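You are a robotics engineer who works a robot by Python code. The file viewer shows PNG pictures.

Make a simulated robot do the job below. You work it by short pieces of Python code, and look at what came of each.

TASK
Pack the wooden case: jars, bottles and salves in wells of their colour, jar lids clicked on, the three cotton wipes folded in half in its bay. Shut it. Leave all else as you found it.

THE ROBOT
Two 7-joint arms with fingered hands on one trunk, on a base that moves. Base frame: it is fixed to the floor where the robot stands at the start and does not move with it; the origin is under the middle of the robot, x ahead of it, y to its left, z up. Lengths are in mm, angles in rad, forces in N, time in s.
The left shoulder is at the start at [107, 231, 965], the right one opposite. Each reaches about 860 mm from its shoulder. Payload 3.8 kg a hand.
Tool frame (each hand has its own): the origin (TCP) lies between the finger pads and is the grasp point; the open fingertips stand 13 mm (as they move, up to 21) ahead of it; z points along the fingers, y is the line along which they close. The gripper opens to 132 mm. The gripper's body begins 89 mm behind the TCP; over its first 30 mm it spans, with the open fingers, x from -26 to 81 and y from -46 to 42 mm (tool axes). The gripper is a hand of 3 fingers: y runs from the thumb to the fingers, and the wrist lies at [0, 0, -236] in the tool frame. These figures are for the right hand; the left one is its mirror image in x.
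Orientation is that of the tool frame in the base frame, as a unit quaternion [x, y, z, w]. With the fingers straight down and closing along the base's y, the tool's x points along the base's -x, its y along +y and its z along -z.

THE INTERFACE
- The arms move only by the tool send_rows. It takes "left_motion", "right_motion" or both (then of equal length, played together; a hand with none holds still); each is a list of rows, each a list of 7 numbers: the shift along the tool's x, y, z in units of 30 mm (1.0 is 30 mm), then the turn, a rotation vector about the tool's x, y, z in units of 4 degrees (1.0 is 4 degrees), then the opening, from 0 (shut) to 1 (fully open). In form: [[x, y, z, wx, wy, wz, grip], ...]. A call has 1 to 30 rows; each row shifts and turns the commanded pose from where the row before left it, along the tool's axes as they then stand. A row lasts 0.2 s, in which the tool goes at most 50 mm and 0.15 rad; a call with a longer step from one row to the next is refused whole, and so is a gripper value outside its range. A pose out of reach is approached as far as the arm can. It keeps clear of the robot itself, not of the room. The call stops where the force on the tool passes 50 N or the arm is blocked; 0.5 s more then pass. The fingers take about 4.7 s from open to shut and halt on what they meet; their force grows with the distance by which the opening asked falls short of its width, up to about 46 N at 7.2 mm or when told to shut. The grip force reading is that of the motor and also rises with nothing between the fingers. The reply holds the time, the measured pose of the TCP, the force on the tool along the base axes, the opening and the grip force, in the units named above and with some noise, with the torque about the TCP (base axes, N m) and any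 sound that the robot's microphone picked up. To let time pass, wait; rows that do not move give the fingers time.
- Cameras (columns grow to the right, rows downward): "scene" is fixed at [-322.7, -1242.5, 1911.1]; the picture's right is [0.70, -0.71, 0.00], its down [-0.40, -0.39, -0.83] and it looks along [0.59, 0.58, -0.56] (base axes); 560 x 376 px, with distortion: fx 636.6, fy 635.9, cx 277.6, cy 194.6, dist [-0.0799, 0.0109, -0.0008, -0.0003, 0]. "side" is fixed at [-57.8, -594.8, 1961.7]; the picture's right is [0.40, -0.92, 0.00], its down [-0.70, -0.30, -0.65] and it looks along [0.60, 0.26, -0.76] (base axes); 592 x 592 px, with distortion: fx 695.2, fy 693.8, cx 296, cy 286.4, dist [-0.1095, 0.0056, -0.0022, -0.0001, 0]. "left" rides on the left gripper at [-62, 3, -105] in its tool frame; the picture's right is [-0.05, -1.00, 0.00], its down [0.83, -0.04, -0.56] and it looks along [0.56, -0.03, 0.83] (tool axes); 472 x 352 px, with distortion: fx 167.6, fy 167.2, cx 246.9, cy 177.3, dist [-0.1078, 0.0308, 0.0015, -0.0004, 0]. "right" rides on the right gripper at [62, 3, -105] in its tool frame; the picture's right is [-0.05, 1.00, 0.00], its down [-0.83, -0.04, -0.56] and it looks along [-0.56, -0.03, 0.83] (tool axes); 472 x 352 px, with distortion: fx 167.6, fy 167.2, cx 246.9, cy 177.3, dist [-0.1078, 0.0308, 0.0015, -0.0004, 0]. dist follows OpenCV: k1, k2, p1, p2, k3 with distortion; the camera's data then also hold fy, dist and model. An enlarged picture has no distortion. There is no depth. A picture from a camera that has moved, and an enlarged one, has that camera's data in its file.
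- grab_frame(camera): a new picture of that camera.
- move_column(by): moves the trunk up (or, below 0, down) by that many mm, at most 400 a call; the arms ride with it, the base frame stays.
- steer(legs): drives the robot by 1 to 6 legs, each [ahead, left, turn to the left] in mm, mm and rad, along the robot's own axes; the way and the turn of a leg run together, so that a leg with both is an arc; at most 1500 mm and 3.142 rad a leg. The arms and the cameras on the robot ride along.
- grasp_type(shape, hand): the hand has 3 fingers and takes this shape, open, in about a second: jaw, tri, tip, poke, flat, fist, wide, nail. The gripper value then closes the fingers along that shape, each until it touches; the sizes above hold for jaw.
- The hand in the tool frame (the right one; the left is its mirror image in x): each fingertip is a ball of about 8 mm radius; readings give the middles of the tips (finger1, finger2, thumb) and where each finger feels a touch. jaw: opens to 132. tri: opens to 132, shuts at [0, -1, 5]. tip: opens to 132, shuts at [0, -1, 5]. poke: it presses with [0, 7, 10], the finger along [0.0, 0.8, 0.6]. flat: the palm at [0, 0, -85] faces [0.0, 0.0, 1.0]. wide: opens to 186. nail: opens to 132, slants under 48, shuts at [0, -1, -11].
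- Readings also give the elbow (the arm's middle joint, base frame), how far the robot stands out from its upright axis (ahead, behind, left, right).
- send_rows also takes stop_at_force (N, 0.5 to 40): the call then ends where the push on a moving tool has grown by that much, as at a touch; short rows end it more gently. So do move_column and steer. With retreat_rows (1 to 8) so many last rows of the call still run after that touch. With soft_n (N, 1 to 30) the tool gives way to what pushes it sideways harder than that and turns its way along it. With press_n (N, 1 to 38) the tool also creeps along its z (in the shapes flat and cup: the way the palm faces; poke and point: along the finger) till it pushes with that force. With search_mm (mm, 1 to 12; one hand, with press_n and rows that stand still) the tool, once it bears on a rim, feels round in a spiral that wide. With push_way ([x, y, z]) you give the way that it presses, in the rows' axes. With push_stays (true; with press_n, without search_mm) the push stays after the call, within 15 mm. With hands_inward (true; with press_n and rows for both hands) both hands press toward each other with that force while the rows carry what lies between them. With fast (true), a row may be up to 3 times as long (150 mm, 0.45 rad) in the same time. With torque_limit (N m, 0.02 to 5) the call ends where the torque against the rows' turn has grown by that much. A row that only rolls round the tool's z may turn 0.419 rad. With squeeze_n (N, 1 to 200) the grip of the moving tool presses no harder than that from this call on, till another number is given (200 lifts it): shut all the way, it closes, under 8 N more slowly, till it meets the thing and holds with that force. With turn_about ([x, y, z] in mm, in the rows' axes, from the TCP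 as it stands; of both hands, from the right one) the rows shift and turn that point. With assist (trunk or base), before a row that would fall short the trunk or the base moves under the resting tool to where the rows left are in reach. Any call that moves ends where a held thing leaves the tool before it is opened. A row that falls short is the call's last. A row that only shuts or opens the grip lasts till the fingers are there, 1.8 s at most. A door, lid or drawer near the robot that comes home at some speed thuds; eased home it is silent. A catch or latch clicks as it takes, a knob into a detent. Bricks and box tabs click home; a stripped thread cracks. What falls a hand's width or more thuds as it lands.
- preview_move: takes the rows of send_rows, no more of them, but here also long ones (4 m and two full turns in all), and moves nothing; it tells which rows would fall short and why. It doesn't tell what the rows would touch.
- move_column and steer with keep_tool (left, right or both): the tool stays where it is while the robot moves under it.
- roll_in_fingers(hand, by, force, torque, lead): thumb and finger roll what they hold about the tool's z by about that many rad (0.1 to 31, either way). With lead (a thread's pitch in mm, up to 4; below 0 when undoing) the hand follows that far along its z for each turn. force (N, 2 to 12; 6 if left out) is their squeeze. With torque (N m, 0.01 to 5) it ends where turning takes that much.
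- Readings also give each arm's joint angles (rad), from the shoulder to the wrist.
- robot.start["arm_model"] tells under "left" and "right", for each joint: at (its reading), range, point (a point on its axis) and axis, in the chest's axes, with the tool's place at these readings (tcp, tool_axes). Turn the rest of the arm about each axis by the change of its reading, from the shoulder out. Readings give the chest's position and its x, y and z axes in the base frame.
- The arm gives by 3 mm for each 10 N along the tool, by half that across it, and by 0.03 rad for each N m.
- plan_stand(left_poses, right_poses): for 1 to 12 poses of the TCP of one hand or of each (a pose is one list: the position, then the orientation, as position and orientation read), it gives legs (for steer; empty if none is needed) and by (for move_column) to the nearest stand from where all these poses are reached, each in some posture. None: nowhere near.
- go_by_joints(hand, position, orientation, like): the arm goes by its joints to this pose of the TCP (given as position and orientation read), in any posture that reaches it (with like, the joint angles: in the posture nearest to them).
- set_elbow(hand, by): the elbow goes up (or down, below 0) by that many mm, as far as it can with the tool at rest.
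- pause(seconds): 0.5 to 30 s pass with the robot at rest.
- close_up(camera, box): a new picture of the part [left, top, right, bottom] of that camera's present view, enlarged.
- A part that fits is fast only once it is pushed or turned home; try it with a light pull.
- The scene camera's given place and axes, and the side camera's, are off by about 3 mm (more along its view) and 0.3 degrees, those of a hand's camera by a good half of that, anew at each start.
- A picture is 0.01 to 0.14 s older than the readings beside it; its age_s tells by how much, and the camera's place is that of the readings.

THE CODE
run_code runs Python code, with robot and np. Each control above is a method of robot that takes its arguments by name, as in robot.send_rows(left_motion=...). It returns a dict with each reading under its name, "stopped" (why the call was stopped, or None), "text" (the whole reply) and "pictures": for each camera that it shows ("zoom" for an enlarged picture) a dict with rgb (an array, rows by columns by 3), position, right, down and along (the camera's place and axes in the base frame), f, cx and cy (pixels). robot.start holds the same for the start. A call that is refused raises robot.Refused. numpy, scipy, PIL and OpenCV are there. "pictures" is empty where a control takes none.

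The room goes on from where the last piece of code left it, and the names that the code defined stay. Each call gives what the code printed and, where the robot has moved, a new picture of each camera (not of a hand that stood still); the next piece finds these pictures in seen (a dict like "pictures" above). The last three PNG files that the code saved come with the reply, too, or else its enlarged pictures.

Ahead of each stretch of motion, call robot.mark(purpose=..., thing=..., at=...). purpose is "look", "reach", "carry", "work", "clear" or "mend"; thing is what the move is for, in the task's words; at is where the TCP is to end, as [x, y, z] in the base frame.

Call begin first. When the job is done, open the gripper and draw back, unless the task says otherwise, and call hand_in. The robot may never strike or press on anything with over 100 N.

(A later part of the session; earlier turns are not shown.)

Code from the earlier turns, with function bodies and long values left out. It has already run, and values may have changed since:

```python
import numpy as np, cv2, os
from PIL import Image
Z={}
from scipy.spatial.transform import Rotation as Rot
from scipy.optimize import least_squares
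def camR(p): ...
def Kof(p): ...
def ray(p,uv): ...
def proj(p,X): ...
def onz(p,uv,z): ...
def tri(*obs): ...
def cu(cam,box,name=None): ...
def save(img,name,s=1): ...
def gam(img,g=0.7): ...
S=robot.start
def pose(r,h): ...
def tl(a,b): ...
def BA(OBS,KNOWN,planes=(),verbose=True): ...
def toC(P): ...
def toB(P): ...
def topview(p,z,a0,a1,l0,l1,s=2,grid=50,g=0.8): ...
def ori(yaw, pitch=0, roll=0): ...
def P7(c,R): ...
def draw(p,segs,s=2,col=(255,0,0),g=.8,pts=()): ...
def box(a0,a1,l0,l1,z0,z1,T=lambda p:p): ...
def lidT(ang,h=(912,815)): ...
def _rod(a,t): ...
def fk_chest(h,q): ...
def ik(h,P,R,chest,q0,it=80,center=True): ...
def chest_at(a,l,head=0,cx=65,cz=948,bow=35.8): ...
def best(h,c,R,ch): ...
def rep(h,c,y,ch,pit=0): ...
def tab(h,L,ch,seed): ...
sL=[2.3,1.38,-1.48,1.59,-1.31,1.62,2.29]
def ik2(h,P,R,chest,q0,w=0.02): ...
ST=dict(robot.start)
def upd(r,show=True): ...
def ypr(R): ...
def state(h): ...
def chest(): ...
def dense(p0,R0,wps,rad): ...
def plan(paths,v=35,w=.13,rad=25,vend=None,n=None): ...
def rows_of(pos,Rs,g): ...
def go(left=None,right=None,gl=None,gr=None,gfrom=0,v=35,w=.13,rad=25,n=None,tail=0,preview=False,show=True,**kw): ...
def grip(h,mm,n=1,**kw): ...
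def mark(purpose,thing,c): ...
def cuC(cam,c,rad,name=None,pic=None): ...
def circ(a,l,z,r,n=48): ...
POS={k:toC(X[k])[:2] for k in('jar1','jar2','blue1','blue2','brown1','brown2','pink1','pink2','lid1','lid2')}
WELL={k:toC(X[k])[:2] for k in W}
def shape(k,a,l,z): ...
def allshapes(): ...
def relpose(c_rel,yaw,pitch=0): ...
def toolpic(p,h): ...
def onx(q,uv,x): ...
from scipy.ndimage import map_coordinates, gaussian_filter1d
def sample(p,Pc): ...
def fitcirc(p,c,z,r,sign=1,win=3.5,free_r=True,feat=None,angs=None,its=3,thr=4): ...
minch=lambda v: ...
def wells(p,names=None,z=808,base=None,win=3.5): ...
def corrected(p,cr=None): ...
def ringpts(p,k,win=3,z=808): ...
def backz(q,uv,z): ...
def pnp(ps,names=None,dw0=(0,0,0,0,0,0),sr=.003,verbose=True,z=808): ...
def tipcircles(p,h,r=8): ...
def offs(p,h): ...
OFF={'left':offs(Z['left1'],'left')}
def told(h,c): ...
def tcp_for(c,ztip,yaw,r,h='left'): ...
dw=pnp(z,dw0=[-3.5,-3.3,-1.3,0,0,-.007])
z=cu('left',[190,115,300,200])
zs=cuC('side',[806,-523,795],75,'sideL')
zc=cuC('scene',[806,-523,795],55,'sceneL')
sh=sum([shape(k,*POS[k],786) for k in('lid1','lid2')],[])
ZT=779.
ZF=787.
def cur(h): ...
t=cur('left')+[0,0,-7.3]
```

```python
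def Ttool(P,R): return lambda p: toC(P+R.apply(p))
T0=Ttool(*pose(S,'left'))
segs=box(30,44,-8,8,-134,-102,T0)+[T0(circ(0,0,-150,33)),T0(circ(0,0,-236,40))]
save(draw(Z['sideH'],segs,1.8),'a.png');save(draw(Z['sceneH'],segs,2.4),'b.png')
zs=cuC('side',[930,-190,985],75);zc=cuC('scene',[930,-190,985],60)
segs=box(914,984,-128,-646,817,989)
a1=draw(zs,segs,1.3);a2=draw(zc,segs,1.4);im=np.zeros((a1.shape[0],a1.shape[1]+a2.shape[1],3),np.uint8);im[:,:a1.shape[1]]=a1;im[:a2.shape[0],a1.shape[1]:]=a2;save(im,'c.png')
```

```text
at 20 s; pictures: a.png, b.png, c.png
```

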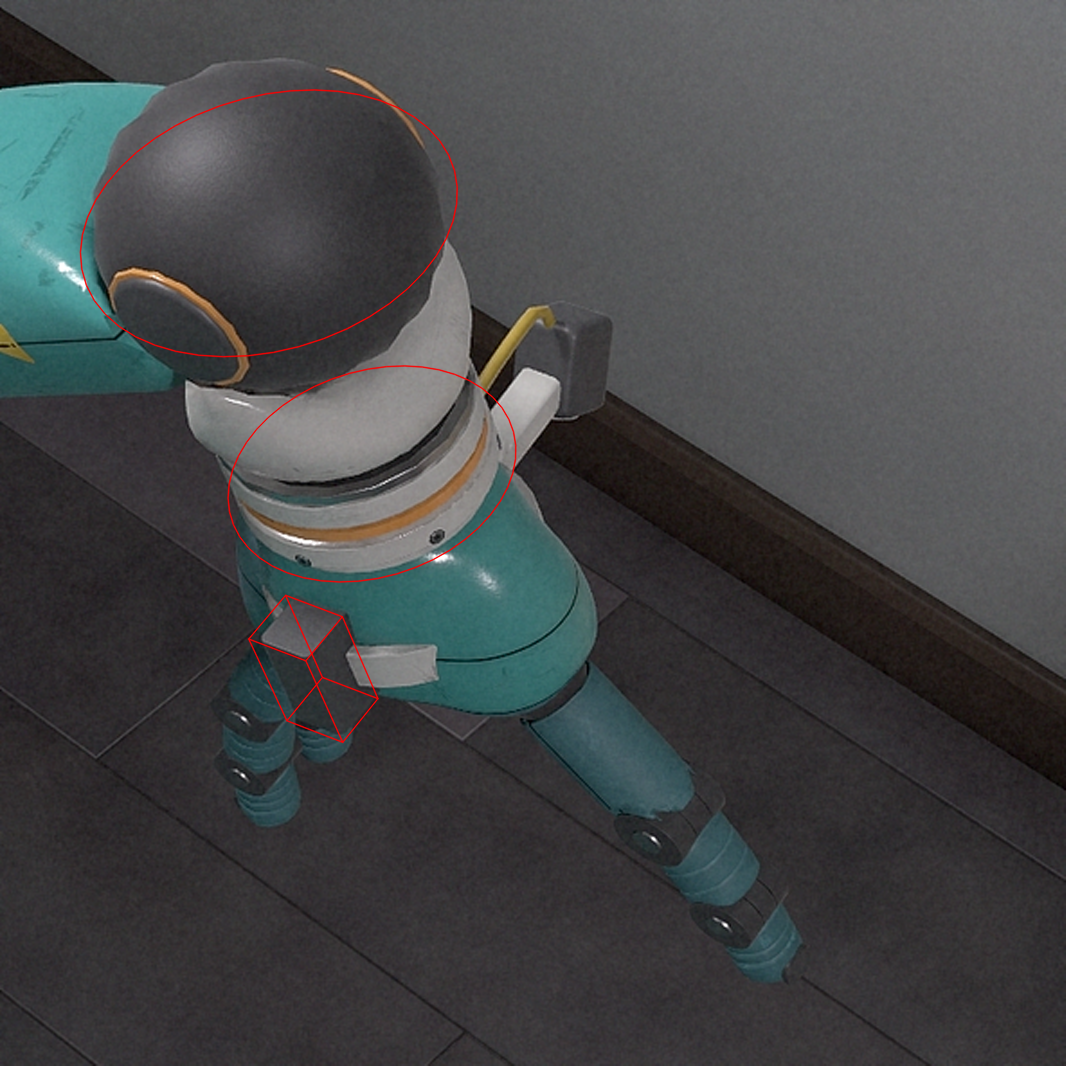

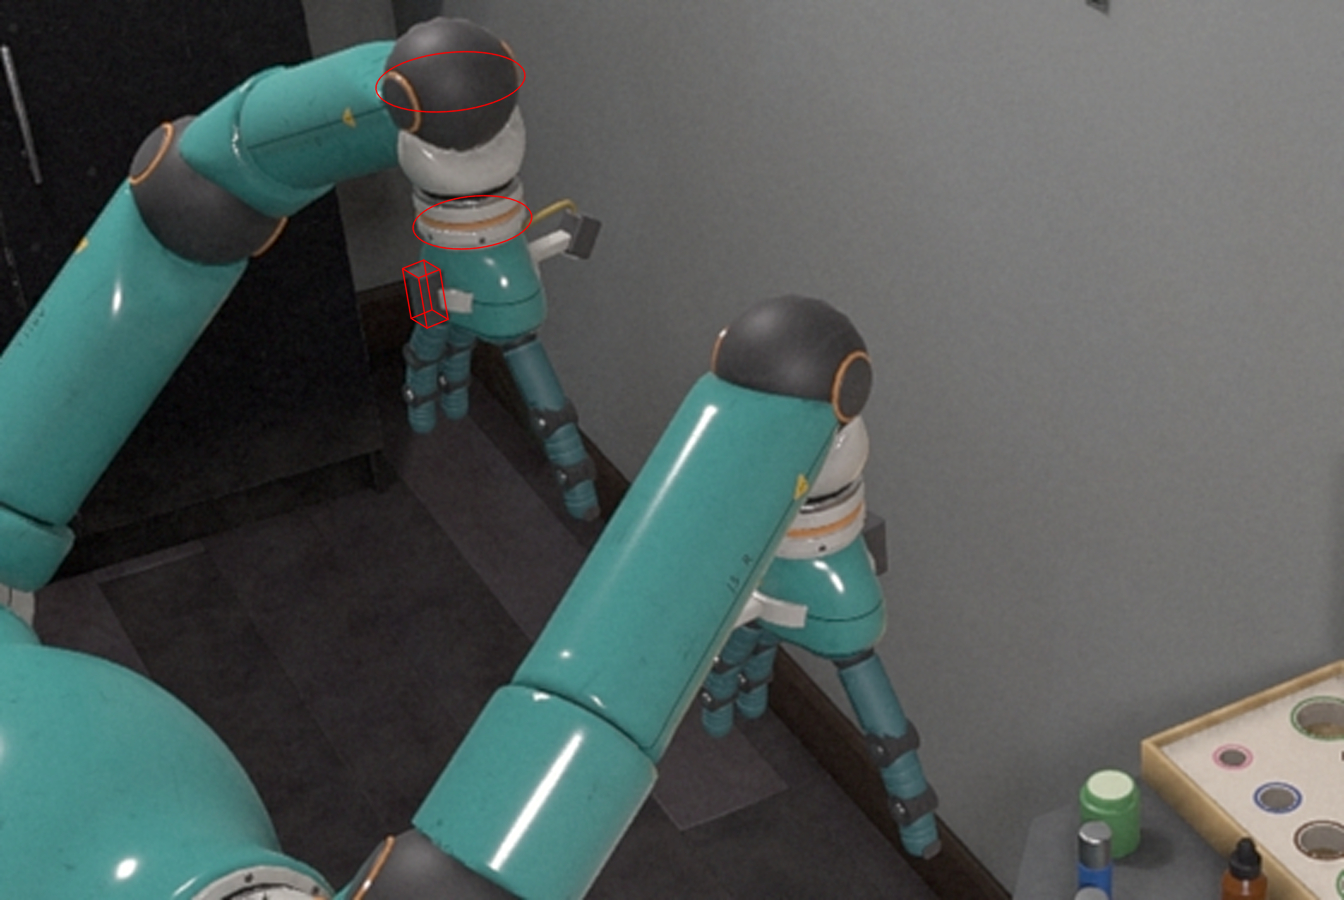

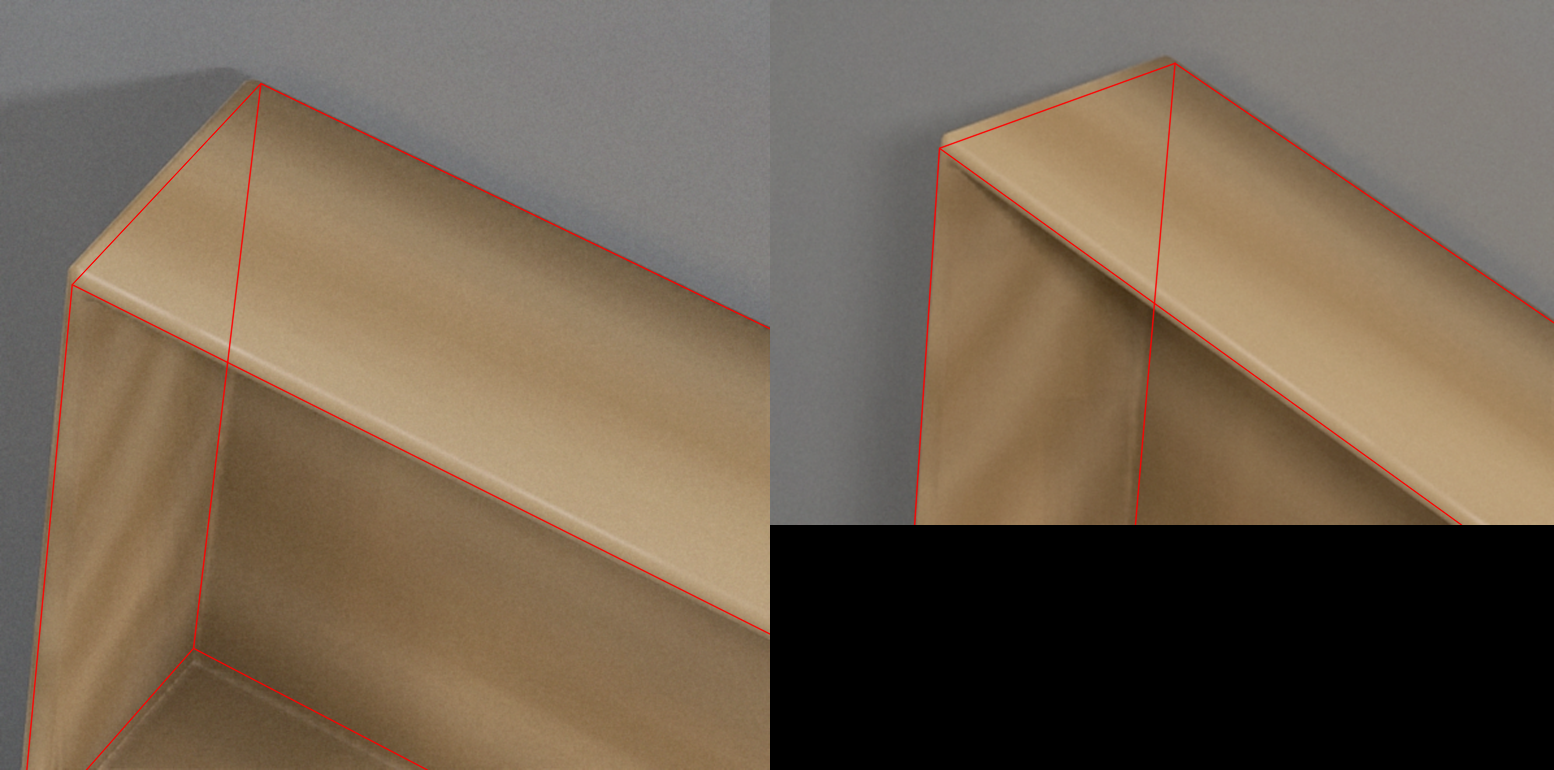

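```python
CMD={}
_pose=pose
def pose_est(h):
    P,R=_pose(ST,h)
    if h in CMD:
        Pc,Rc=CMD[h]
        if np.linalg.norm(P-Pc)<1.6 and (Rc.inv()*R).magnitude()<.012:
            return .75*Pc+.25*P,Rc*Rot.from_rotvec(.25*(Rc.inv()*R).as_rotvec())
    return P,R
def dense(p0,R0,wps,rad):
    P=[p0];Rs=[R0]
    for c,R in wps: P.append(toB(c));Rs.append(Rs[-1] if R is None else R)
    return np.array(P),Rot.concatenate(Rs)
import inspect
_plan=plan;_go=go
def plan(paths,v=35,w=.13,rad=25,vend=None,n=None):
    global pose
    pose=lambda r,h:pose_est(h)
    try: out=_plan(paths,v,w,rad,vend,n)
    finally: pose=_pose
    plan.last=out;return out
def go(**kw):
    r=_go(**kw)
    if not kw.get('preview'):
        for h,(pos,Rs,ph) in plan.last.items():
            if r['stopped'] or 'press_n' in kw or 'soft_n' in kw: CMD.pop(h,None)
            else: CMD[h]=(pos[-1],Rs[-1])
    return r
def cur(h): return toC(pose_est(h)[0])
p0=cur('left');HANG=p0[2]-ZT
t=tcp_for(WELL['green_b'],0,180,20);t[1]+=1.0;t[2]=814+HANG;print(t,HANG)
mark('carry','jar',[t[0],t[1],ZF+HANG])
r=go(left=[(p0+[0,0,52],ori(180)),([t[0],t[1],p0[2]+52],None),(t,None)],v=[18,32,10],rad=[14,12])
z=cuC('left',[840,-200,808],75);dw=pnp(z,dw0=[-3.5,-3.3,-1.3,0,0,-.007]);print(offs(z,'left'))
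save(gam(z['rgb']),'a.png',2.5)
zs=cuC('side',[*WELL['green_b'],820],45);zc=cuC('scene',[*WELL['green_b'],820],45)
save(gam(zs['rgb']),'b.png',1.5);save(gam(zc['rgb']),'c.png',2)
```

```text
[ 869.2 -162.8  856.8] 42.799999999999955
t 22.6 stopped: None
   | left joints allow a turn about the tool's z of: [4.887, -1.222]
  left [ 869.3 -163.   856.5] ypr [179.7  -0.2   0.3] F [ 0.1 -0.5 -0.6] w 32.8 gf 11.7 marg 0.62 q [2.28, 1.1, -1.91, 1.07, -1.11, 1.39, 1.89] el [ 582.5  -94.1 1135.1]
     left_touch [[-10.2, 19.9, 5.2], [7.9, 19.2, 5.4], [0.3, -17.8, 4.4]]
pnp [('green_b', 35), ('brown_b', 30), ('pink_b', 48), ('blue_b', 21), ('pink_f', 42), ('blue_f', 38), ('brown_f', 25)] dw [-2.2 -5.2 -4.6] [-0.47, 0.6, -0.32] med 0.04
[-3.3 -6.4 -5.3]
at 23 s; pictures: scene, left, side, a.png, b.png, c.png
```

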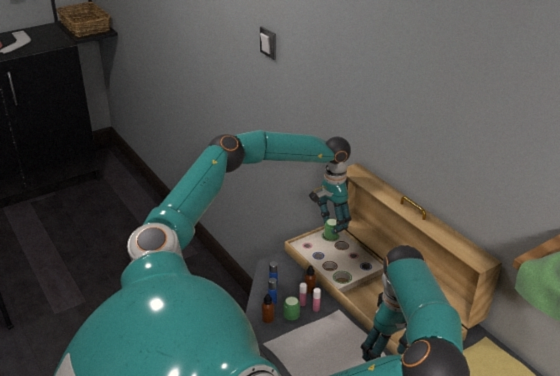

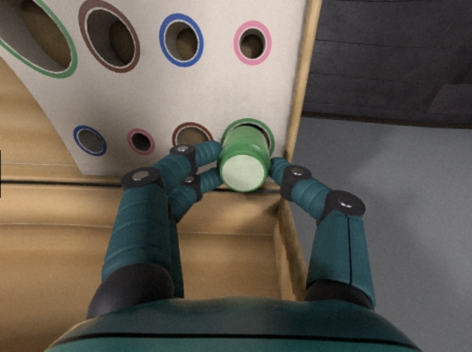

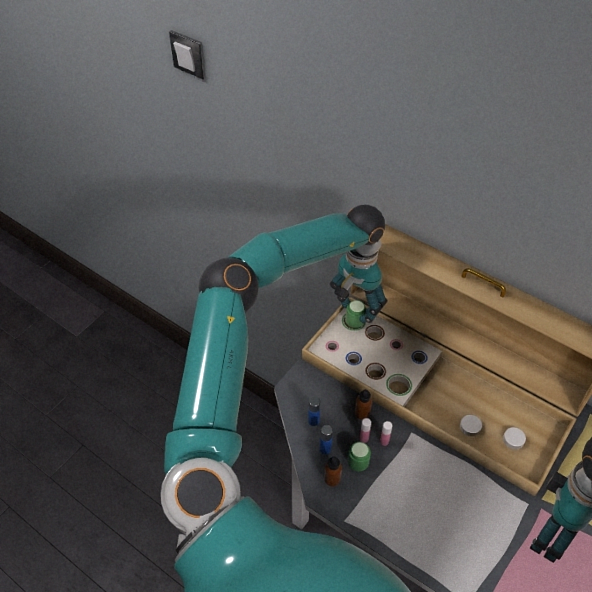

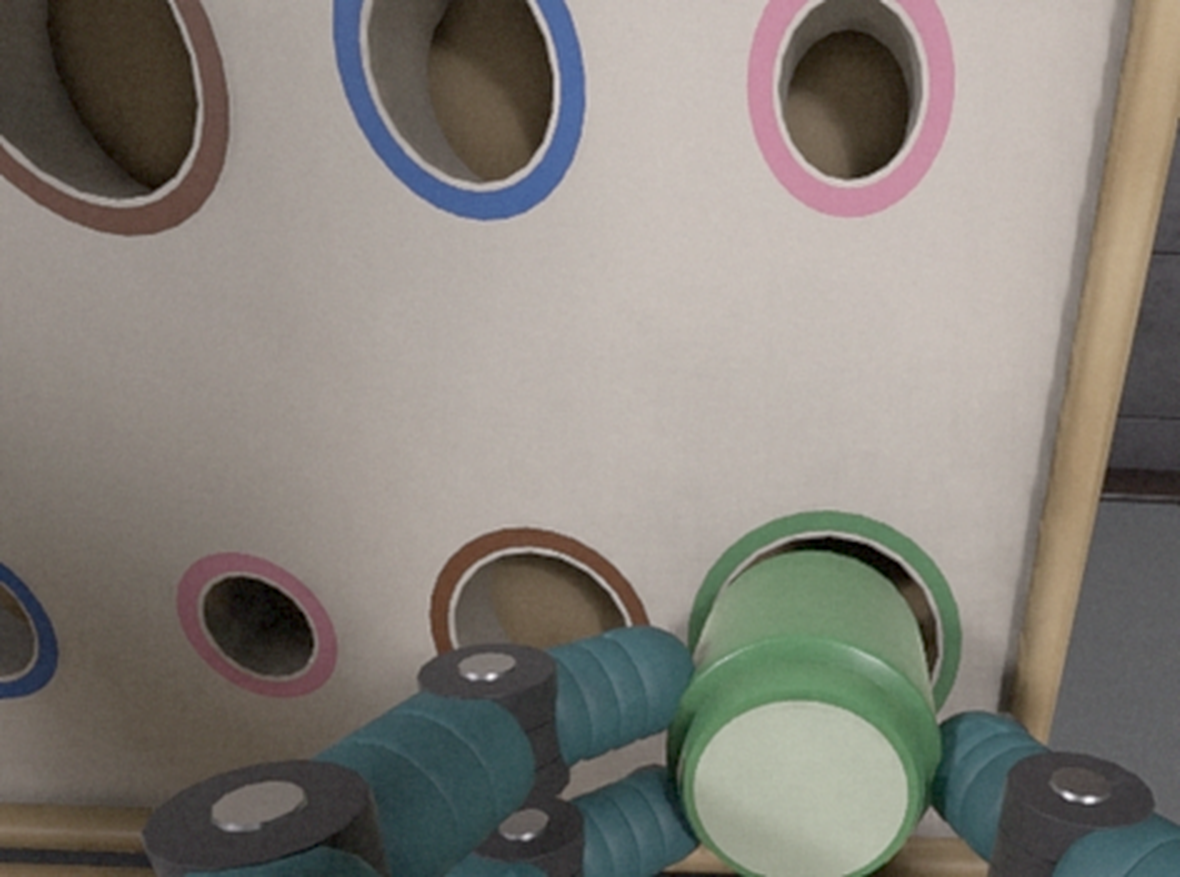

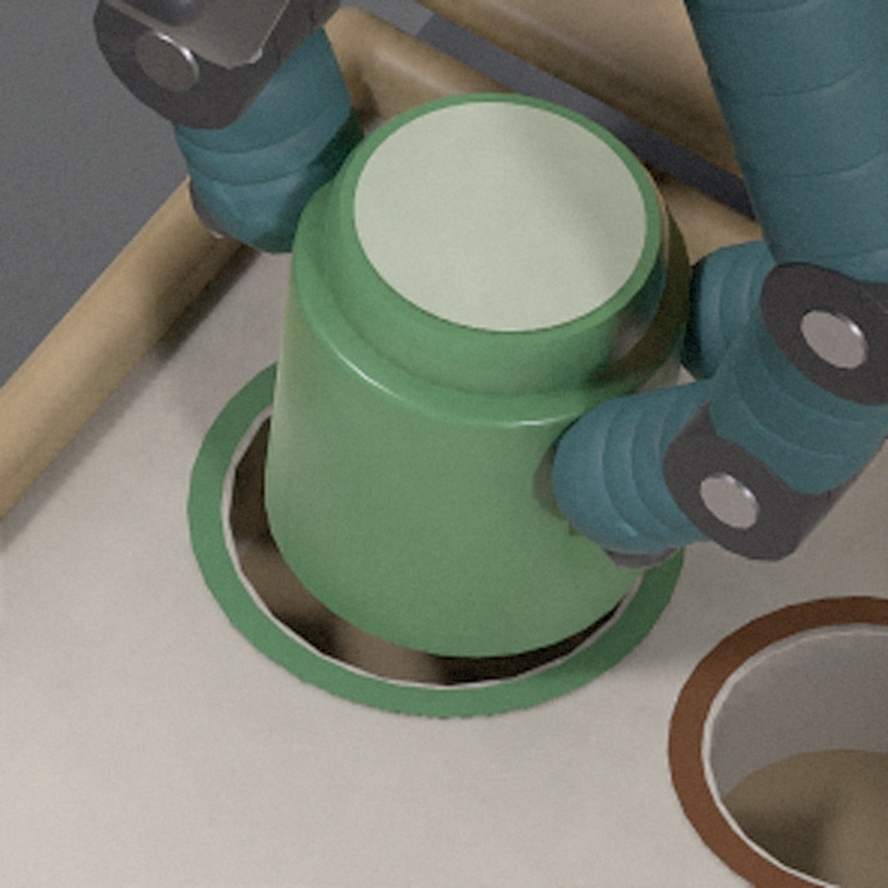

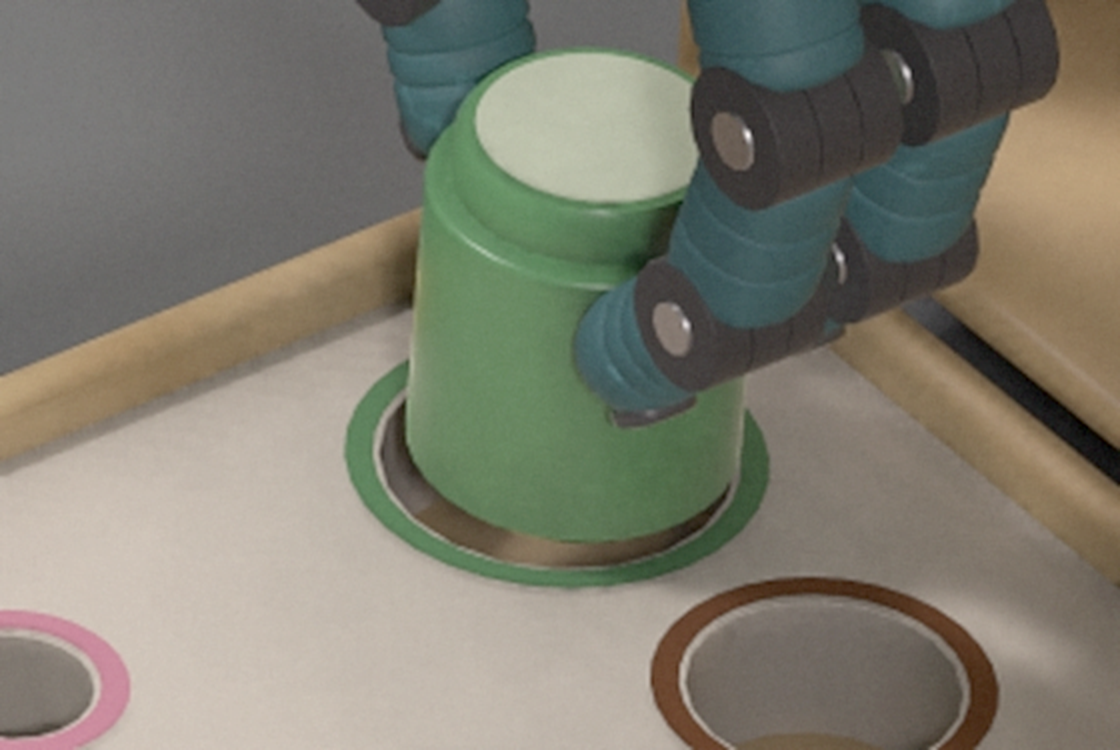

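```python
MOD={'jar':dict(r=19.8,side=(3,34),bot=(0.6,19.6),top=(48.5,14.65,'full')),
     'brown':dict(r=14.8,side=(4,44),bot=(.8,14.5),top=None),
     'blue':dict(r=10.6,side=(3,46),bot=(.6,10.4),top=(75,10.1,'far')),
     'pink':dict(r=8.3,side=(3,62),bot=(.5,8.1),top=(65.5,8.1,'far')),
     'lid':dict(r=20.5,side=(2,11),bot=(0,20.5),top=(13,20.5,'far'))}
def mpts(m,x,cam):
    """outline points and outward directions (case frame) of an upright round thing"""
    Rt=Rot.from_rotvec([-x[4],x[3],0]);o=np.array(x[:3]);c=Rt.inv().apply(cam-o);az=np.arctan2(c[1],c[0]);D=np.hypot(c[0],c[1]);P=[];N=[]
    def arc(h,r,a0,a1,n):
        t=az+np.radians(np.linspace(a0,a1,n));u=np.c_[np.cos(t),np.sin(t),0*t];P.append(u*r+[0,0,h]);N.append(u)
    ta=np.degrees(np.arccos(min(.99,m['r']/D)))
    arc(*m['bot'],-ta+5,ta-5,30)
    for s in(-1,1):
        t=az+s*np.radians(ta);u=np.array([np.cos(t),np.sin(t),0]);hs=np.linspace(*m['side'],max(4,int((m['side'][1]-m['side'][0])/2)))
        P.append(u*m['r']+np.outer(hs,[0,0,1]));N.append(np.tile(u,(len(hs),1)))
    if m['top']:
        if m['top'][2]=='full': arc(*m['top'][:2],0,354,60)
        else: arc(*m['top'][:2],ta+5,355-ta,30)
    return Rt.apply(np.vstack(P))+o,Rt.apply(np.vstack(N))
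def fitobj(kind,pics,x0,wins=(3,2,1.2,.8),prior=(4,4,4,.04,.04),thr=5,name='a.png',model=None):
    m=model or MOD[kind];x=np.r_[x0,0,0][:5].astype(float);x0=x.copy();qs=[corrected(p) for p in pics]
    for win in wins:
        obs=[]
        for p,q in zip(pics,qs):
            cam=toC(q['position']);P,N=mpts(m,x,cam);uv=proj(q,toB(P));d=proj(q,toB(P+N*.5))-uv
            tg=np.gradient(uv,axis=0);nn=np.c_[tg[:,1],-tg[:,0]];nn/=np.linalg.norm(nn,axis=1)[:,None]+1e-9
            dn=d/np.linalg.norm(d,axis=1)[:,None];dot=(nn*dn).sum(1);nn*=np.sign(dot)[:,None]
            st=np.linalg.norm(np.diff(uv,axis=0),axis=1);jump=np.r_[0,st>3*np.median(st)+3].astype(bool)|np.r_[st>3*np.median(st)+3,0].astype(bool);nn[jump]=dn[jump]
            sc=q['f']/np.linalg.norm(cam-x[:3]);ss=np.arange(-win-.5,win+.51,.1)
            U=uv[:,None]+nn[:,None]*(ss*sc)[None,:,None];im=cv2.GaussianBlur(p['rgb'].astype(np.float32),(0,0),.8)
            v=np.stack([map_coordinates(im[...,c],[U[...,1],U[...,0]],order=1,cval=np.nan) for c in range(3)],-1)
            g=np.nan_to_num(np.linalg.norm(gaussian_filter1d(v,1.5,axis=1,order=1,mode='nearest'),axis=-1)*10)
            g=np.sqrt(g)*np.exp(-.5*(ss/(win*1.1))**2);k=g.argmax(1);ok=(g.max(1)**2>thr*3)&(k>2)&(k<len(ss)-3)
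            obs.append((q,cam,ok,U[np.arange(len(uv)),k],nn,sc))
        def f(x):
            r=[]
            for q,cam,ok,e,nn,sc in obs:
                P,_=mpts(m,x,cam);r.append((((proj(q,toB(P))-e)*nn).sum(1)/sc)[ok]/.25)
            return np.concatenate(r+[(x-x0)/prior*3])
        s=least_squares(f,x,loss='cauchy',f_scale=max(1,win*.8),x_scale=[1,1,1,.02,.02]);x=s.x
    ims=[]
    for p,(q,cam,ok,e,nn,sc) in zip(pics,obs):
        P,_=mpts(m,x,cam);uv=proj(q,toB(P));S_=3;im=cv2.resize(gam(p['rgb'],.8),None,fx=S_,fy=S_,interpolation=cv2.INTER_CUBIC)
        res=np.abs(((uv-e)*nn).sum(1)/sc);good=ok&(res<.4)
        for u,g_ in zip(uv,good): cv2.circle(im,tuple(np.round((u+.5)*S_-.5).astype(int).tolist()),max(2,int(sc*S_*.22)),(255,255,0) if g_ else (255,0,0),-1)
        c=(uv.max(0)+uv.min(0))/2;hw=np.ptp(uv,axis=0).max()/2+12*sc
        M=np.array([[280/hw/S_,0,280-280*(c[0]+.5)/hw],[0,280/hw/S_,280-280*(c[1]+.5)/hw]]);ims.append(cv2.warpAffine(cv2.GaussianBlur(im,(0,0),.8),M,(560,560)))
        print('   ',p['cam'],'good',good.sum(),'of',len(good),end=';')
    save(np.hstack(ims),name);print('\n  fit',x[:3],'tilt deg',np.degrees(x[3:]));return x
zl=cuC('left',[*WELL['green_b'],830],45);zl['dw']=dw
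x=fitobj('jar',[zl,zs,zc],[865.8,-171,810]);print('to well',WELL['green_b']-x[:2])
```

```text
left good 104 of 120;    side good 110 of 120;    scene good 77 of 120;
  fit [ 865.9 -170.6  810.1] tilt deg [ 0.5 -1.4]
to well [-0.3  2. ]
at 23 s; pictures: a.png
```

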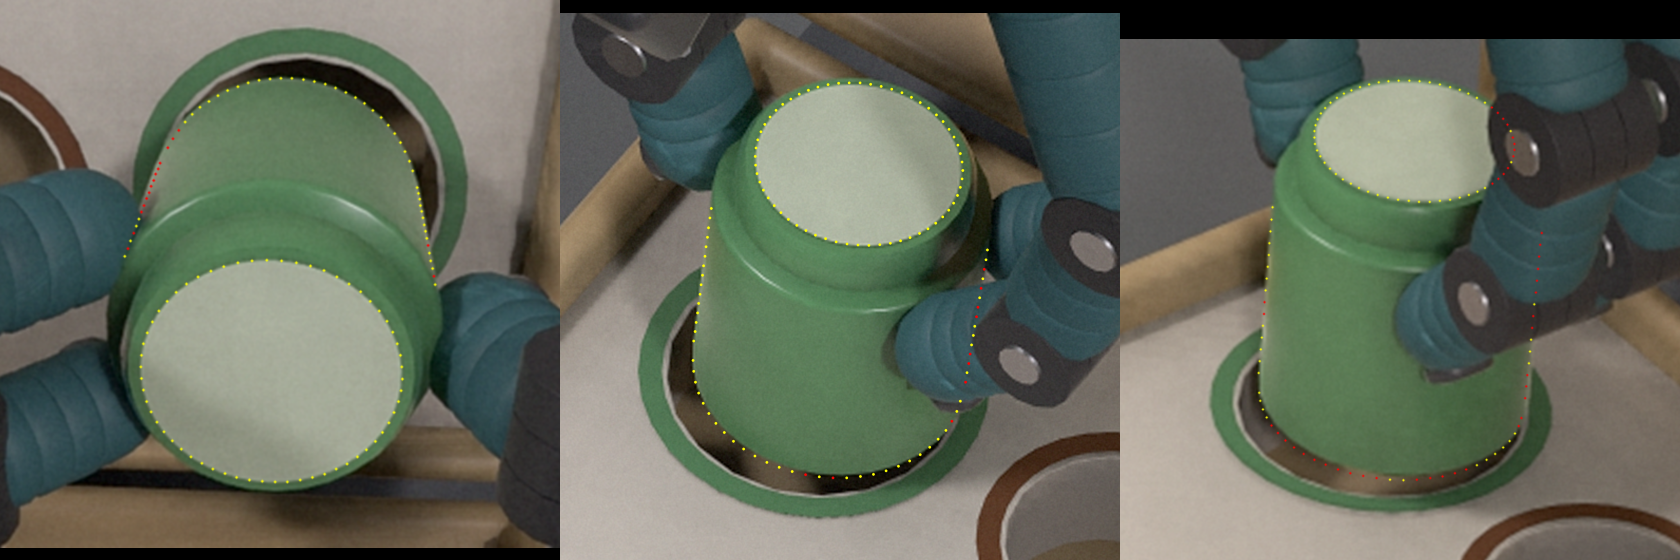

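```python
def insert(h,x,well,thing,depth=None,extra=0.3,R=None):
    p0=cur(h);d=well-(x[:2]+np.array(x[3:5])*8);dz=x[2]-ZF+extra if depth is None else depth
    t=p0+np.r_[d,-dz];mark('carry',thing,t)
    first=max(.3,x[2]-809.5)
    return go(**{h:[(p0+np.r_[d,-first],R),(p0+np.r_[d,-first-4],R),(t,R)]},v=[2.5,2.5,4],rad=0,stop_at_force=5)
r=insert('left',x,WELL['green_b'],'jar')
def look(kind,c,zb,h='left',pn=True,dw0=None,cams=('side','scene'),name='a.png',wins=(3,2,1.2,.8),hh=None,names=None):
    global DW
    hh=hh or {'jar':48,'brown':70,'blue':70,'pink':64,'lid':14}[kind]
    g=robot.grab_frame(camera=h)['pictures'][h];g['cam']=h
    if pn:
        za=cuC(h,[825,float(np.clip(c[1],-290,-205)),808],95,pic=g);DW=pnp(za,names=names,dw0=DW if dw0 is None else dw0);print('  off',offs(za,h));OFF[h]=offs(za,h)
    zl=cuC(h,[*c[:2],zb+hh*.45],max(35,hh*.7),pic=g);zl['dw']=DW
    ps=[zl]+[cuC(cm,[*c[:2],zb+hh/2],max(35,hh*.75)) for cm in cams];look.ps=ps
    return fitobj(kind,ps,[*c[:2],zb],name=name,wins=wins)
DW=dw
zs=cuC('side',[*WELL['green_b'],815],45);zc=cuC('scene',[*WELL['green_b'],815],45)
x=fitobj('jar',[zs,zc],[*WELL['green_b'],787],model=dict(MOD['jar'],side=(24,34),bot=(39,16.5)))
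```

```text
t 24.7 stopped: None
   | left joints allow a turn about the tool's z of: [4.887, -1.222]
  left [ 868.9 -161.1  833.6] ypr [179.7  -0.2   0.3] F [-0.1  0.1  0.3] w 33.2 gf 12.4 marg 0.66 q [2.24, 1.1, -1.91, 1.08, -1.12, 1.34, 1.9] el [ 584.1  -91.7 1125. ]
     left_touch [[-10.2, 19.9, 3.9], [7.8, 18.8, 4.9], [0.4, -18.3, 4.0]]
    side good 84 of 100;    scene good 57 of 100;
  fit [ 864.5 -169.3  787.5] tilt deg [ 1.6 -0.4]
at 25 s; pictures: scene, left, side, a.png
```

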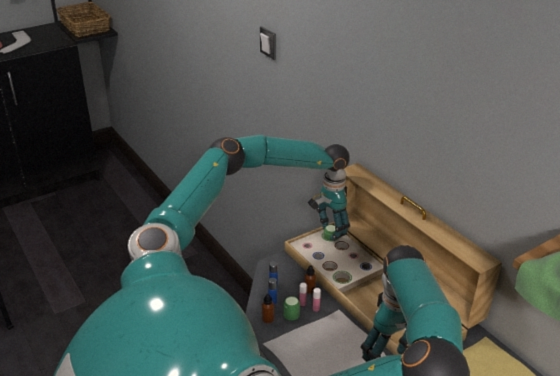

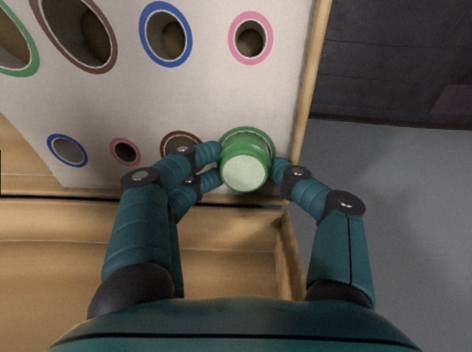

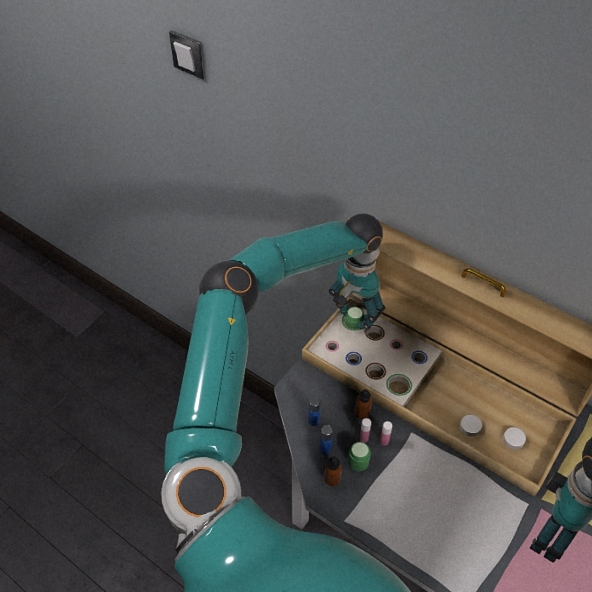

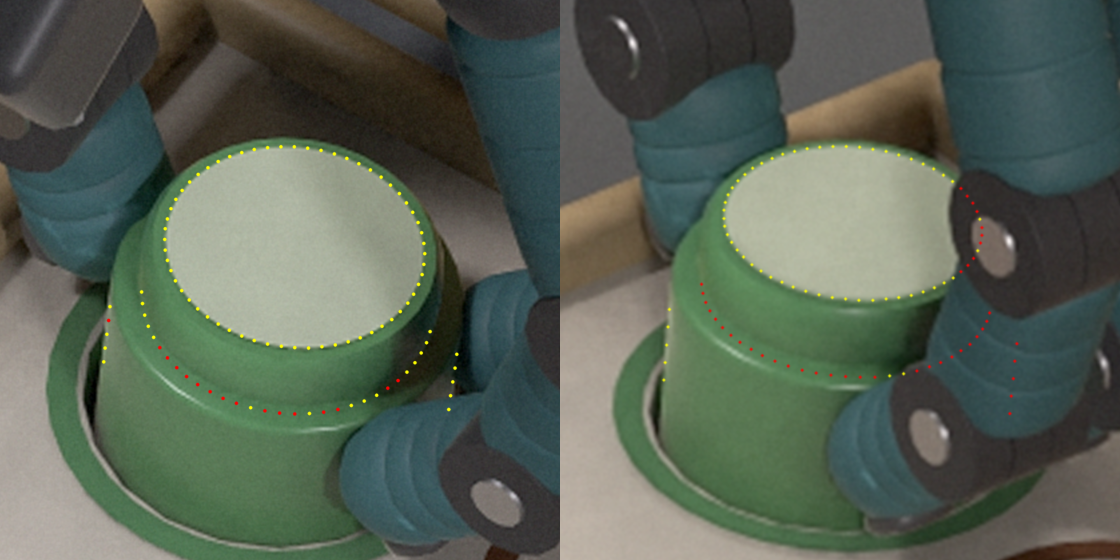

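```python
g=robot.grab_frame(camera='left')['pictures']['left'];g['cam']='left'
za=cuC('left',[825,-220,808],95,pic=g);DW=pnp(za,dw0=DW);OFF['left']=offs(za,'left');print(OFF)
P,R=pose(ST,'left');Pw=P+toB(OFF['left'])
zc=cuC('scene',[865,-175,860],75);zs=cuC('side',[865,-175,860],80)
T=Ttool(Pw,R)
def yz(x): return [T(np.array([[x,y,z] for y in(0,70)])) for z in range(-80,20,10)]+[T(np.array([[x,y,z] for z in(-80,10)])) for y in range(0,80,10)]
save(draw(zc,yz(-22),2.4),'a.png')
def yz2(x): return [T(np.array([[x,y,z] for y in(0,-70)])) for z in range(-80,20,10)]+[T(np.array([[x,-y,z] for z in(-80,10)])) for y in range(0,80,10)]
save(draw(zs,yz(-22)+yz2(-10),2),'b.png')
q=toolpic(g,'left');print(onx(q,(182,150),-21),onx(q,(140,177),-22),onx(q,(297,172),-10),onx(q,(344,203),-11))
```

```text
pnp [('green_b', 26), ('brown_b', 33), ('pink_b', 53), ('blue_b', 60), ('pink_f', 60), ('blue_f', 58), ('brown_f', 44), ('green_f', 17)] dw [-2.4 -4.9 -4.8] [-0.64, 0.64, -0.32] med 0.05
{'left': array([-3.5, -6.4, -5.6])}
[-21.   38.  -18.1] [-22.   46.4 -48.3] [-10.  -30.8 -18.9] [-11.  -47.1 -47.4]
at 25 s; pictures: a.png, b.png
```

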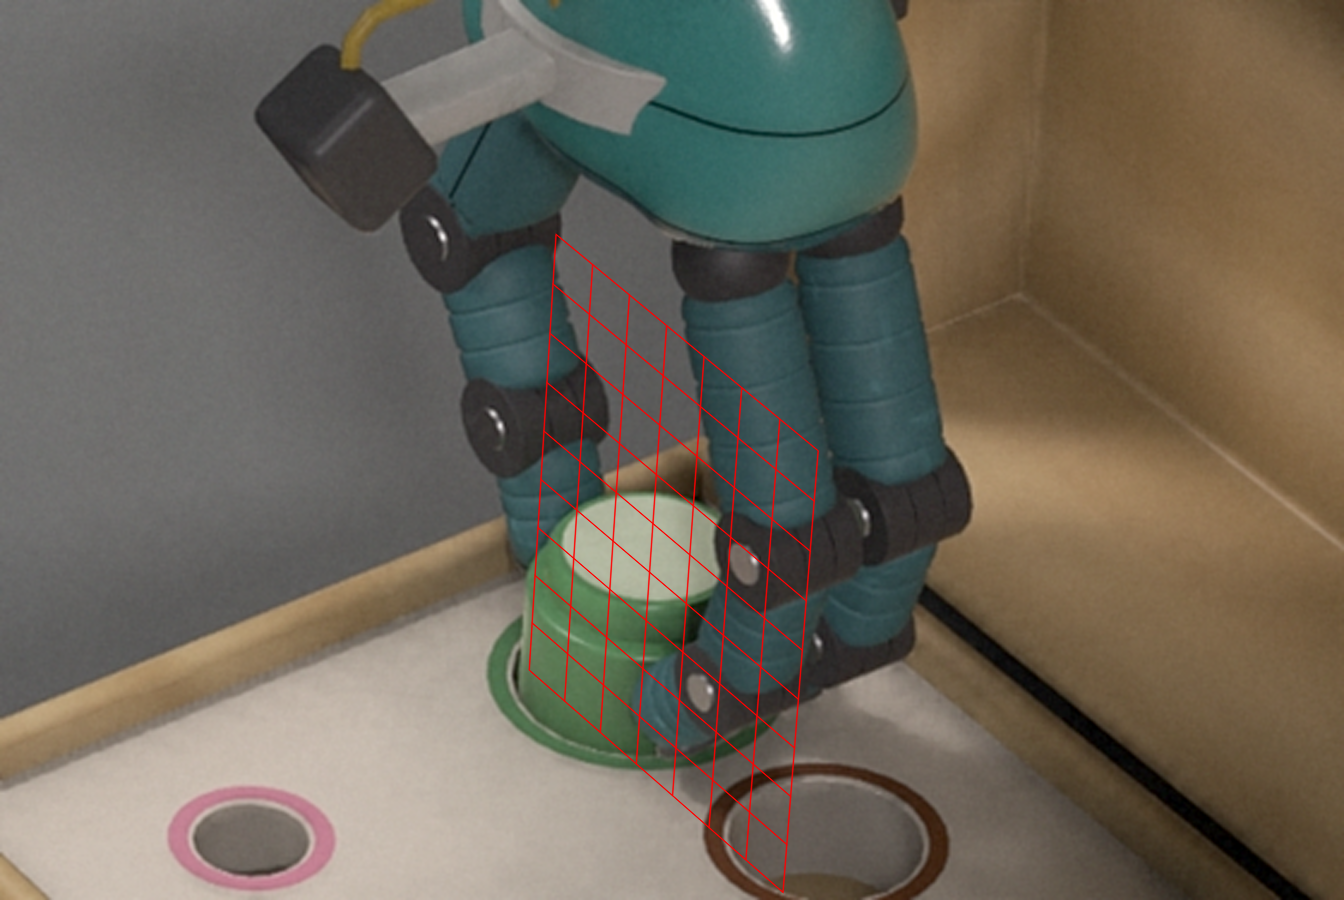

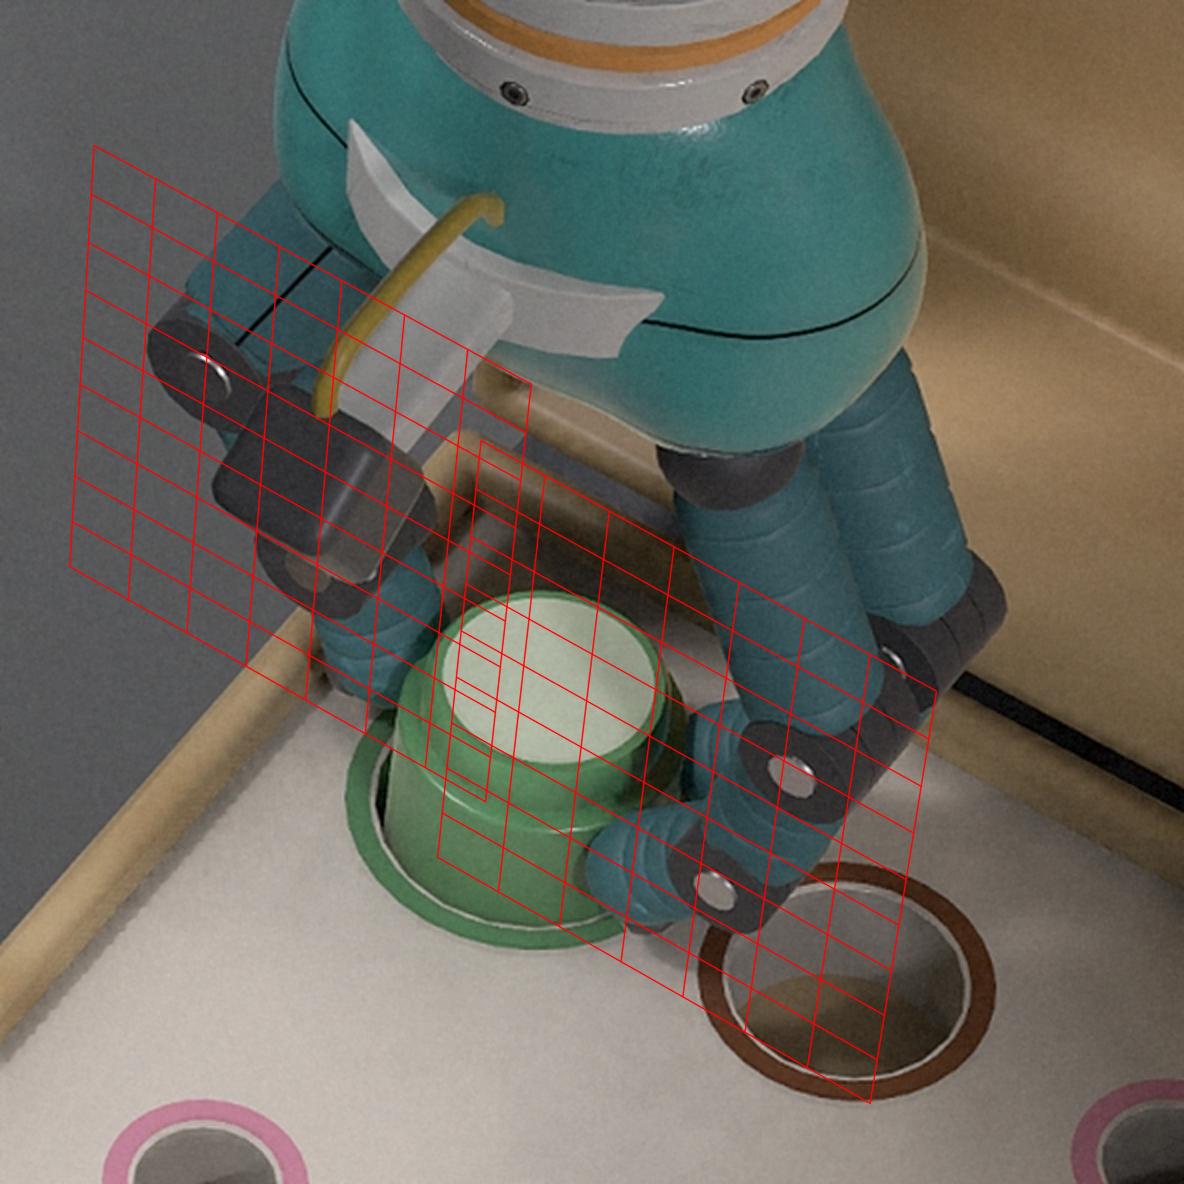

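```python
BODY={'jar':[(0,40.5,20),(40.5,48.5,17)],'jarL':[(0,53,20.5)],'brown':[(0,52,14.8),(52,67,10.4),(67,82,6.6)],'blue':[(0,76,10.6)],'pink':[(0,66,8.4)]}
def fingerballs(yt):
    B=[]
    def chain(x,pts):
        for (y0,z0,r0),(y1,z1,r1) in zip(pts[:-1],pts[1:]):
            for u in np.linspace(0,1,6): B.append([x,y0+(y1-y0)*u,z0+(z1-z0)*u,r0+(r1-r0)*u])
    d=yt-24
    for x in(-12.5,12.5): chain(x,[(yt,5,9),(yt+20-.35*d,-14-.15*d,10.5),(52+.25*d,-46,11.5),(30,-88,11)])
    chain(0,[(-yt,4,9),(-(yt+9-.25*d),-19,11),(-(48+.25*d),-49,12),(-30,-88,12)])
    return np.array(B)
def clear(c,ztip,yaw,op,others):
    B=fingerballs(op/2+8.4);Pc=toC(ori(yaw).apply(B[:,:3]))+np.r_[c[:2],ztip+4.7];best=(99,None)
    for nm,(kind,xy,z0) in others.items():
        for h0,h1,r in BODY[kind]:
            dr=np.linalg.norm(Pc[:,:2]-xy,axis=1)-r;dz=np.maximum(Pc[:,2]-(z0+h1),0)
            d=(np.where(dr>0,np.hypot(dr,dz),np.where(dz>0,dz,dr))-B[:,3]).min()
            if d<best[0]: best=(d,nm)
    return best
GRIP={'jar':(36.5,46),'brown':(61,30),'blue':(64,30),'pink':(56,26)}
ORDER=[('jar1','green_f'),('brown1','brown_b'),('pink2','pink_b'),('blue1','blue_b'),('pink1','pink_f'),('blue2','blue_f'),('brown2','brown_f')]
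sc_={k:(k[:-1],POS[k],ZT) for k in POS if k[:3]!='lid' and k!='jar2'};sc_['jar2']=('jar',WELL['green_b'],ZF)
YS=[90,105,120,135,150,165,180,195,210]
print(YS)
for k,w in ORDER:
    kind=k[:-1];h,op=GRIP[kind];sc_.pop(k)
    print(k,'pick ',['%.0f'%clear(POS[k],ZT+h,y,op,sc_)[0] for y in YS])
    print(k,'place',['%.0f'%clear(WELL[w],ZF+h,y,op-3,sc_)[0] for y in YS]);sc_[k]=(kind,WELL[w],ZF)
for k,w in(('jar1','green_f'),('jar2','green_b')):
    o={a:b for a,b in sc_.items() if a!=k};print('lid',w,['%.0f'%clear(WELL[w],833,y,46,o)[0] for y in YS])
ch=chest()
for k in('jar1','blue2','brown2','pink1','pink2'):
    print(k,[(y,'%.2f'%(lambda o:o[2] if o[1]<1 else -1)(ik2('left',toB([*POS[k],850]),ori(y),ch,sL))) for y in(90,120,150,180)])
```

```text
[90, 105, 120, 135, 150, 165, 180, 195, 210]
jar1 pick  ['-12', '-10', '-9', '1', '11', '12', '3', '-1', '4']
jar1 place ['15', '21', '31', '42', '50', '59', '55', '46', '38']
brown1 pick  ['6', '2', '4', '3', '3', '8', '14', '20', '27']
brown1 place ['22', '27', '22', '17', '13', '11', '10', '11', '13']
pink2 pick  ['5', '11', '18', '20', '14', '7', '1', '-4', '-5']
pink2 place ['21', '27', '22', '17', '11', '4', '2', '4', '11']
blue1 pick  ['18', '8', '1', '0', '1', '-0', '6', '16', '25']
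blue1 place ['30', '28', '28', '23', '17', '13', '12', '13', '17']
pink1 pick  ['18', '28', '39', '46', '52', '50', '42', '34', '27']
pink1 place ['33', '34', '37', '41', '46', '50', '44', '38', '33']
blue2 pick  ['14', '5', '-2', '1', '-2', '0', '10', '18', '23']
blue2 place ['28', '31', '28', '21', '16', '11', '10', '11', '16']
brown2 pick  ['99', '99', '99', '99', '99', '99', '99', '99', '99']
brown2 place ['23', '17', '13', '9', '8', '4', '2', '4', '8']
lid green_f ['15', '18', '23', '14', '6', '-1', '-7', '-1', '6']
lid green_b ['14', '11', '9', '0', '-8', '-19', '-8', '-19', '-8']
jar1 [(90, '0.23'), (120, '0.23'), (150, '0.23'), (180, '0.08')]
blue2 [(90, '0.13'), (120, '0.13'), (150, '0.13'), (180, '0.13')]
brown2 [(90, '0.03'), (120, '0.03'), (150, '0.02'), (180, '0.00')]
pink1 [(90, '0.38'), (120, '0.38'), (150, '0.38'), (180, '0.20')]
pink2 [(90, '0.48'), (120, '0.48'), (150, '0.48'), (180, '0.21')]
at 25 s; pictures: none, as the robot has not moved
```

```python
def locate(k,name='a.png'):
    kind=k[:-1];ps=[cuC(cm,[*POS[k],ZT+33],52) for cm in('side','scene')]
    x=fitobj(kind,ps,[*POS[k],ZT],prior=(4,4,.2,.001,.001),name=name);print(k,'moved',x[:2]-POS[k]);POS[k]=x[:2];return np.array(Image.open(name))
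ims=[locate(k) for k in('jar1','brown1','pink1','pink2','blue1','blue2','brown2')]
ims.append(ims[0]*0);save(np.vstack([np.hstack(ims[i:i+2]) for i in(0,2,4,6)]),'a.png',.62)
p0=cur('left');mark('clear','jar',p0+[0,0,50])
r=grip('left',46)
OFF['left']=np.array([-4,-4,-1.])
t=tcp_for(POS['jar1'],ZT+36.5,157,20)
mark('reach','jar',t)
r=go(left=[(p0+[-2,0,52],ori(180)),([800,-215,p0[2]+58],ori(180)),([t[0]+8,t[1]+6,890],ori(157)),([t[0],t[1],868],None)],v=[18,30,35,15],rad=[18,30,14],gl=48)
x=look('jar',POS['jar1'],ZT,name='b.png',dw0=[-4,-4,-1,0,0,-.006])
```

```text
side good 116 of 120;    scene good 100 of 120;
  fit [ 612.2 -345.9  779.2] tilt deg [-0. -0.]
jar1 moved [-1.1 -0.7]
    side good 44 of 70;    scene good 29 of 70;
  fit [ 704.1 -296.   779. ] tilt deg [ 0. -0.]
brown1 moved [-1.7 -0.5]
    side good 114 of 118;    scene good 96 of 118;
  fit [ 657.9 -328.9  779.6] tilt deg [-0. -0.]
pink1 moved [-1.1 -1.1]
    side good 118 of 118;    scene good 111 of 118;
  fit [ 675.6 -363.3  779.5] tilt deg [-0.3 -0.3]
pink2 moved [-0.4 -0.9]
    side good 77 of 102;    scene good 63 of 102;
  fit [ 633.7 -230.   779.2] tilt deg [0. 0.]
blue1 moved [-0.1 -0.6]
    side good 81 of 102;    scene good 71 of 102;
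  fit [ 597.4 -281.9  779.5] tilt deg [-0.  0.]
blue2 moved [ 0.2 -1.1]
    side good 64 of 70;    scene good 66 of 70;
  fit [ 555.1 -326.6  780.4] tilt deg [0. 0.]
brown2 moved [-2.4 -0.5]
t 26.0 stopped: None
   | left joints allow a turn about the tool's z of: [4.887, -1.222]
  left [ 868.9 -161.7  833.8] ypr [179.7  -0.2   0.3] F [ 0.1 -1.5  0.2] w 45.1 gf 0.0 marg 0.66 q [2.24, 1.1, -1.91, 1.08, -1.12, 1.34, 1.9] el [ 584.1  -91.7 1125. ]
     left_touch [None, None, [-5.2, -36.1, 11.5]]
t 29.5 stopped: None
   | left joints allow a turn about the tool's z of: [5.585, -0.524]
  left [ 617.3 -341.2  868.2] ypr [157.1  -0.   -0.1] F [ 0.5 -0.4  0. ] w 48.6 gf 0.0 marg 0.25 q [2.56, 1.25, -1.88, 2.26, -1.25, 1.21, 2.54] el [ 534.2  -70.3 1200. ]
pnp [('green_b', 21), ('blue_b', 26), ('brown_f', 12), ('green_f', 27)] dw [-2.  -2.7  0.4] [-1.14, 0.6, 0.29] med 0.30
  off [-3.  -4.5  0.2]
    left good 33 of 120;    side good 95 of 120;    scene good 90 of 120;
  fit [ 612.1 -345.7  779.9] tilt deg [-0.2 -0.7]
at 29 s; pictures: scene, left, side, a.png, b.png
```

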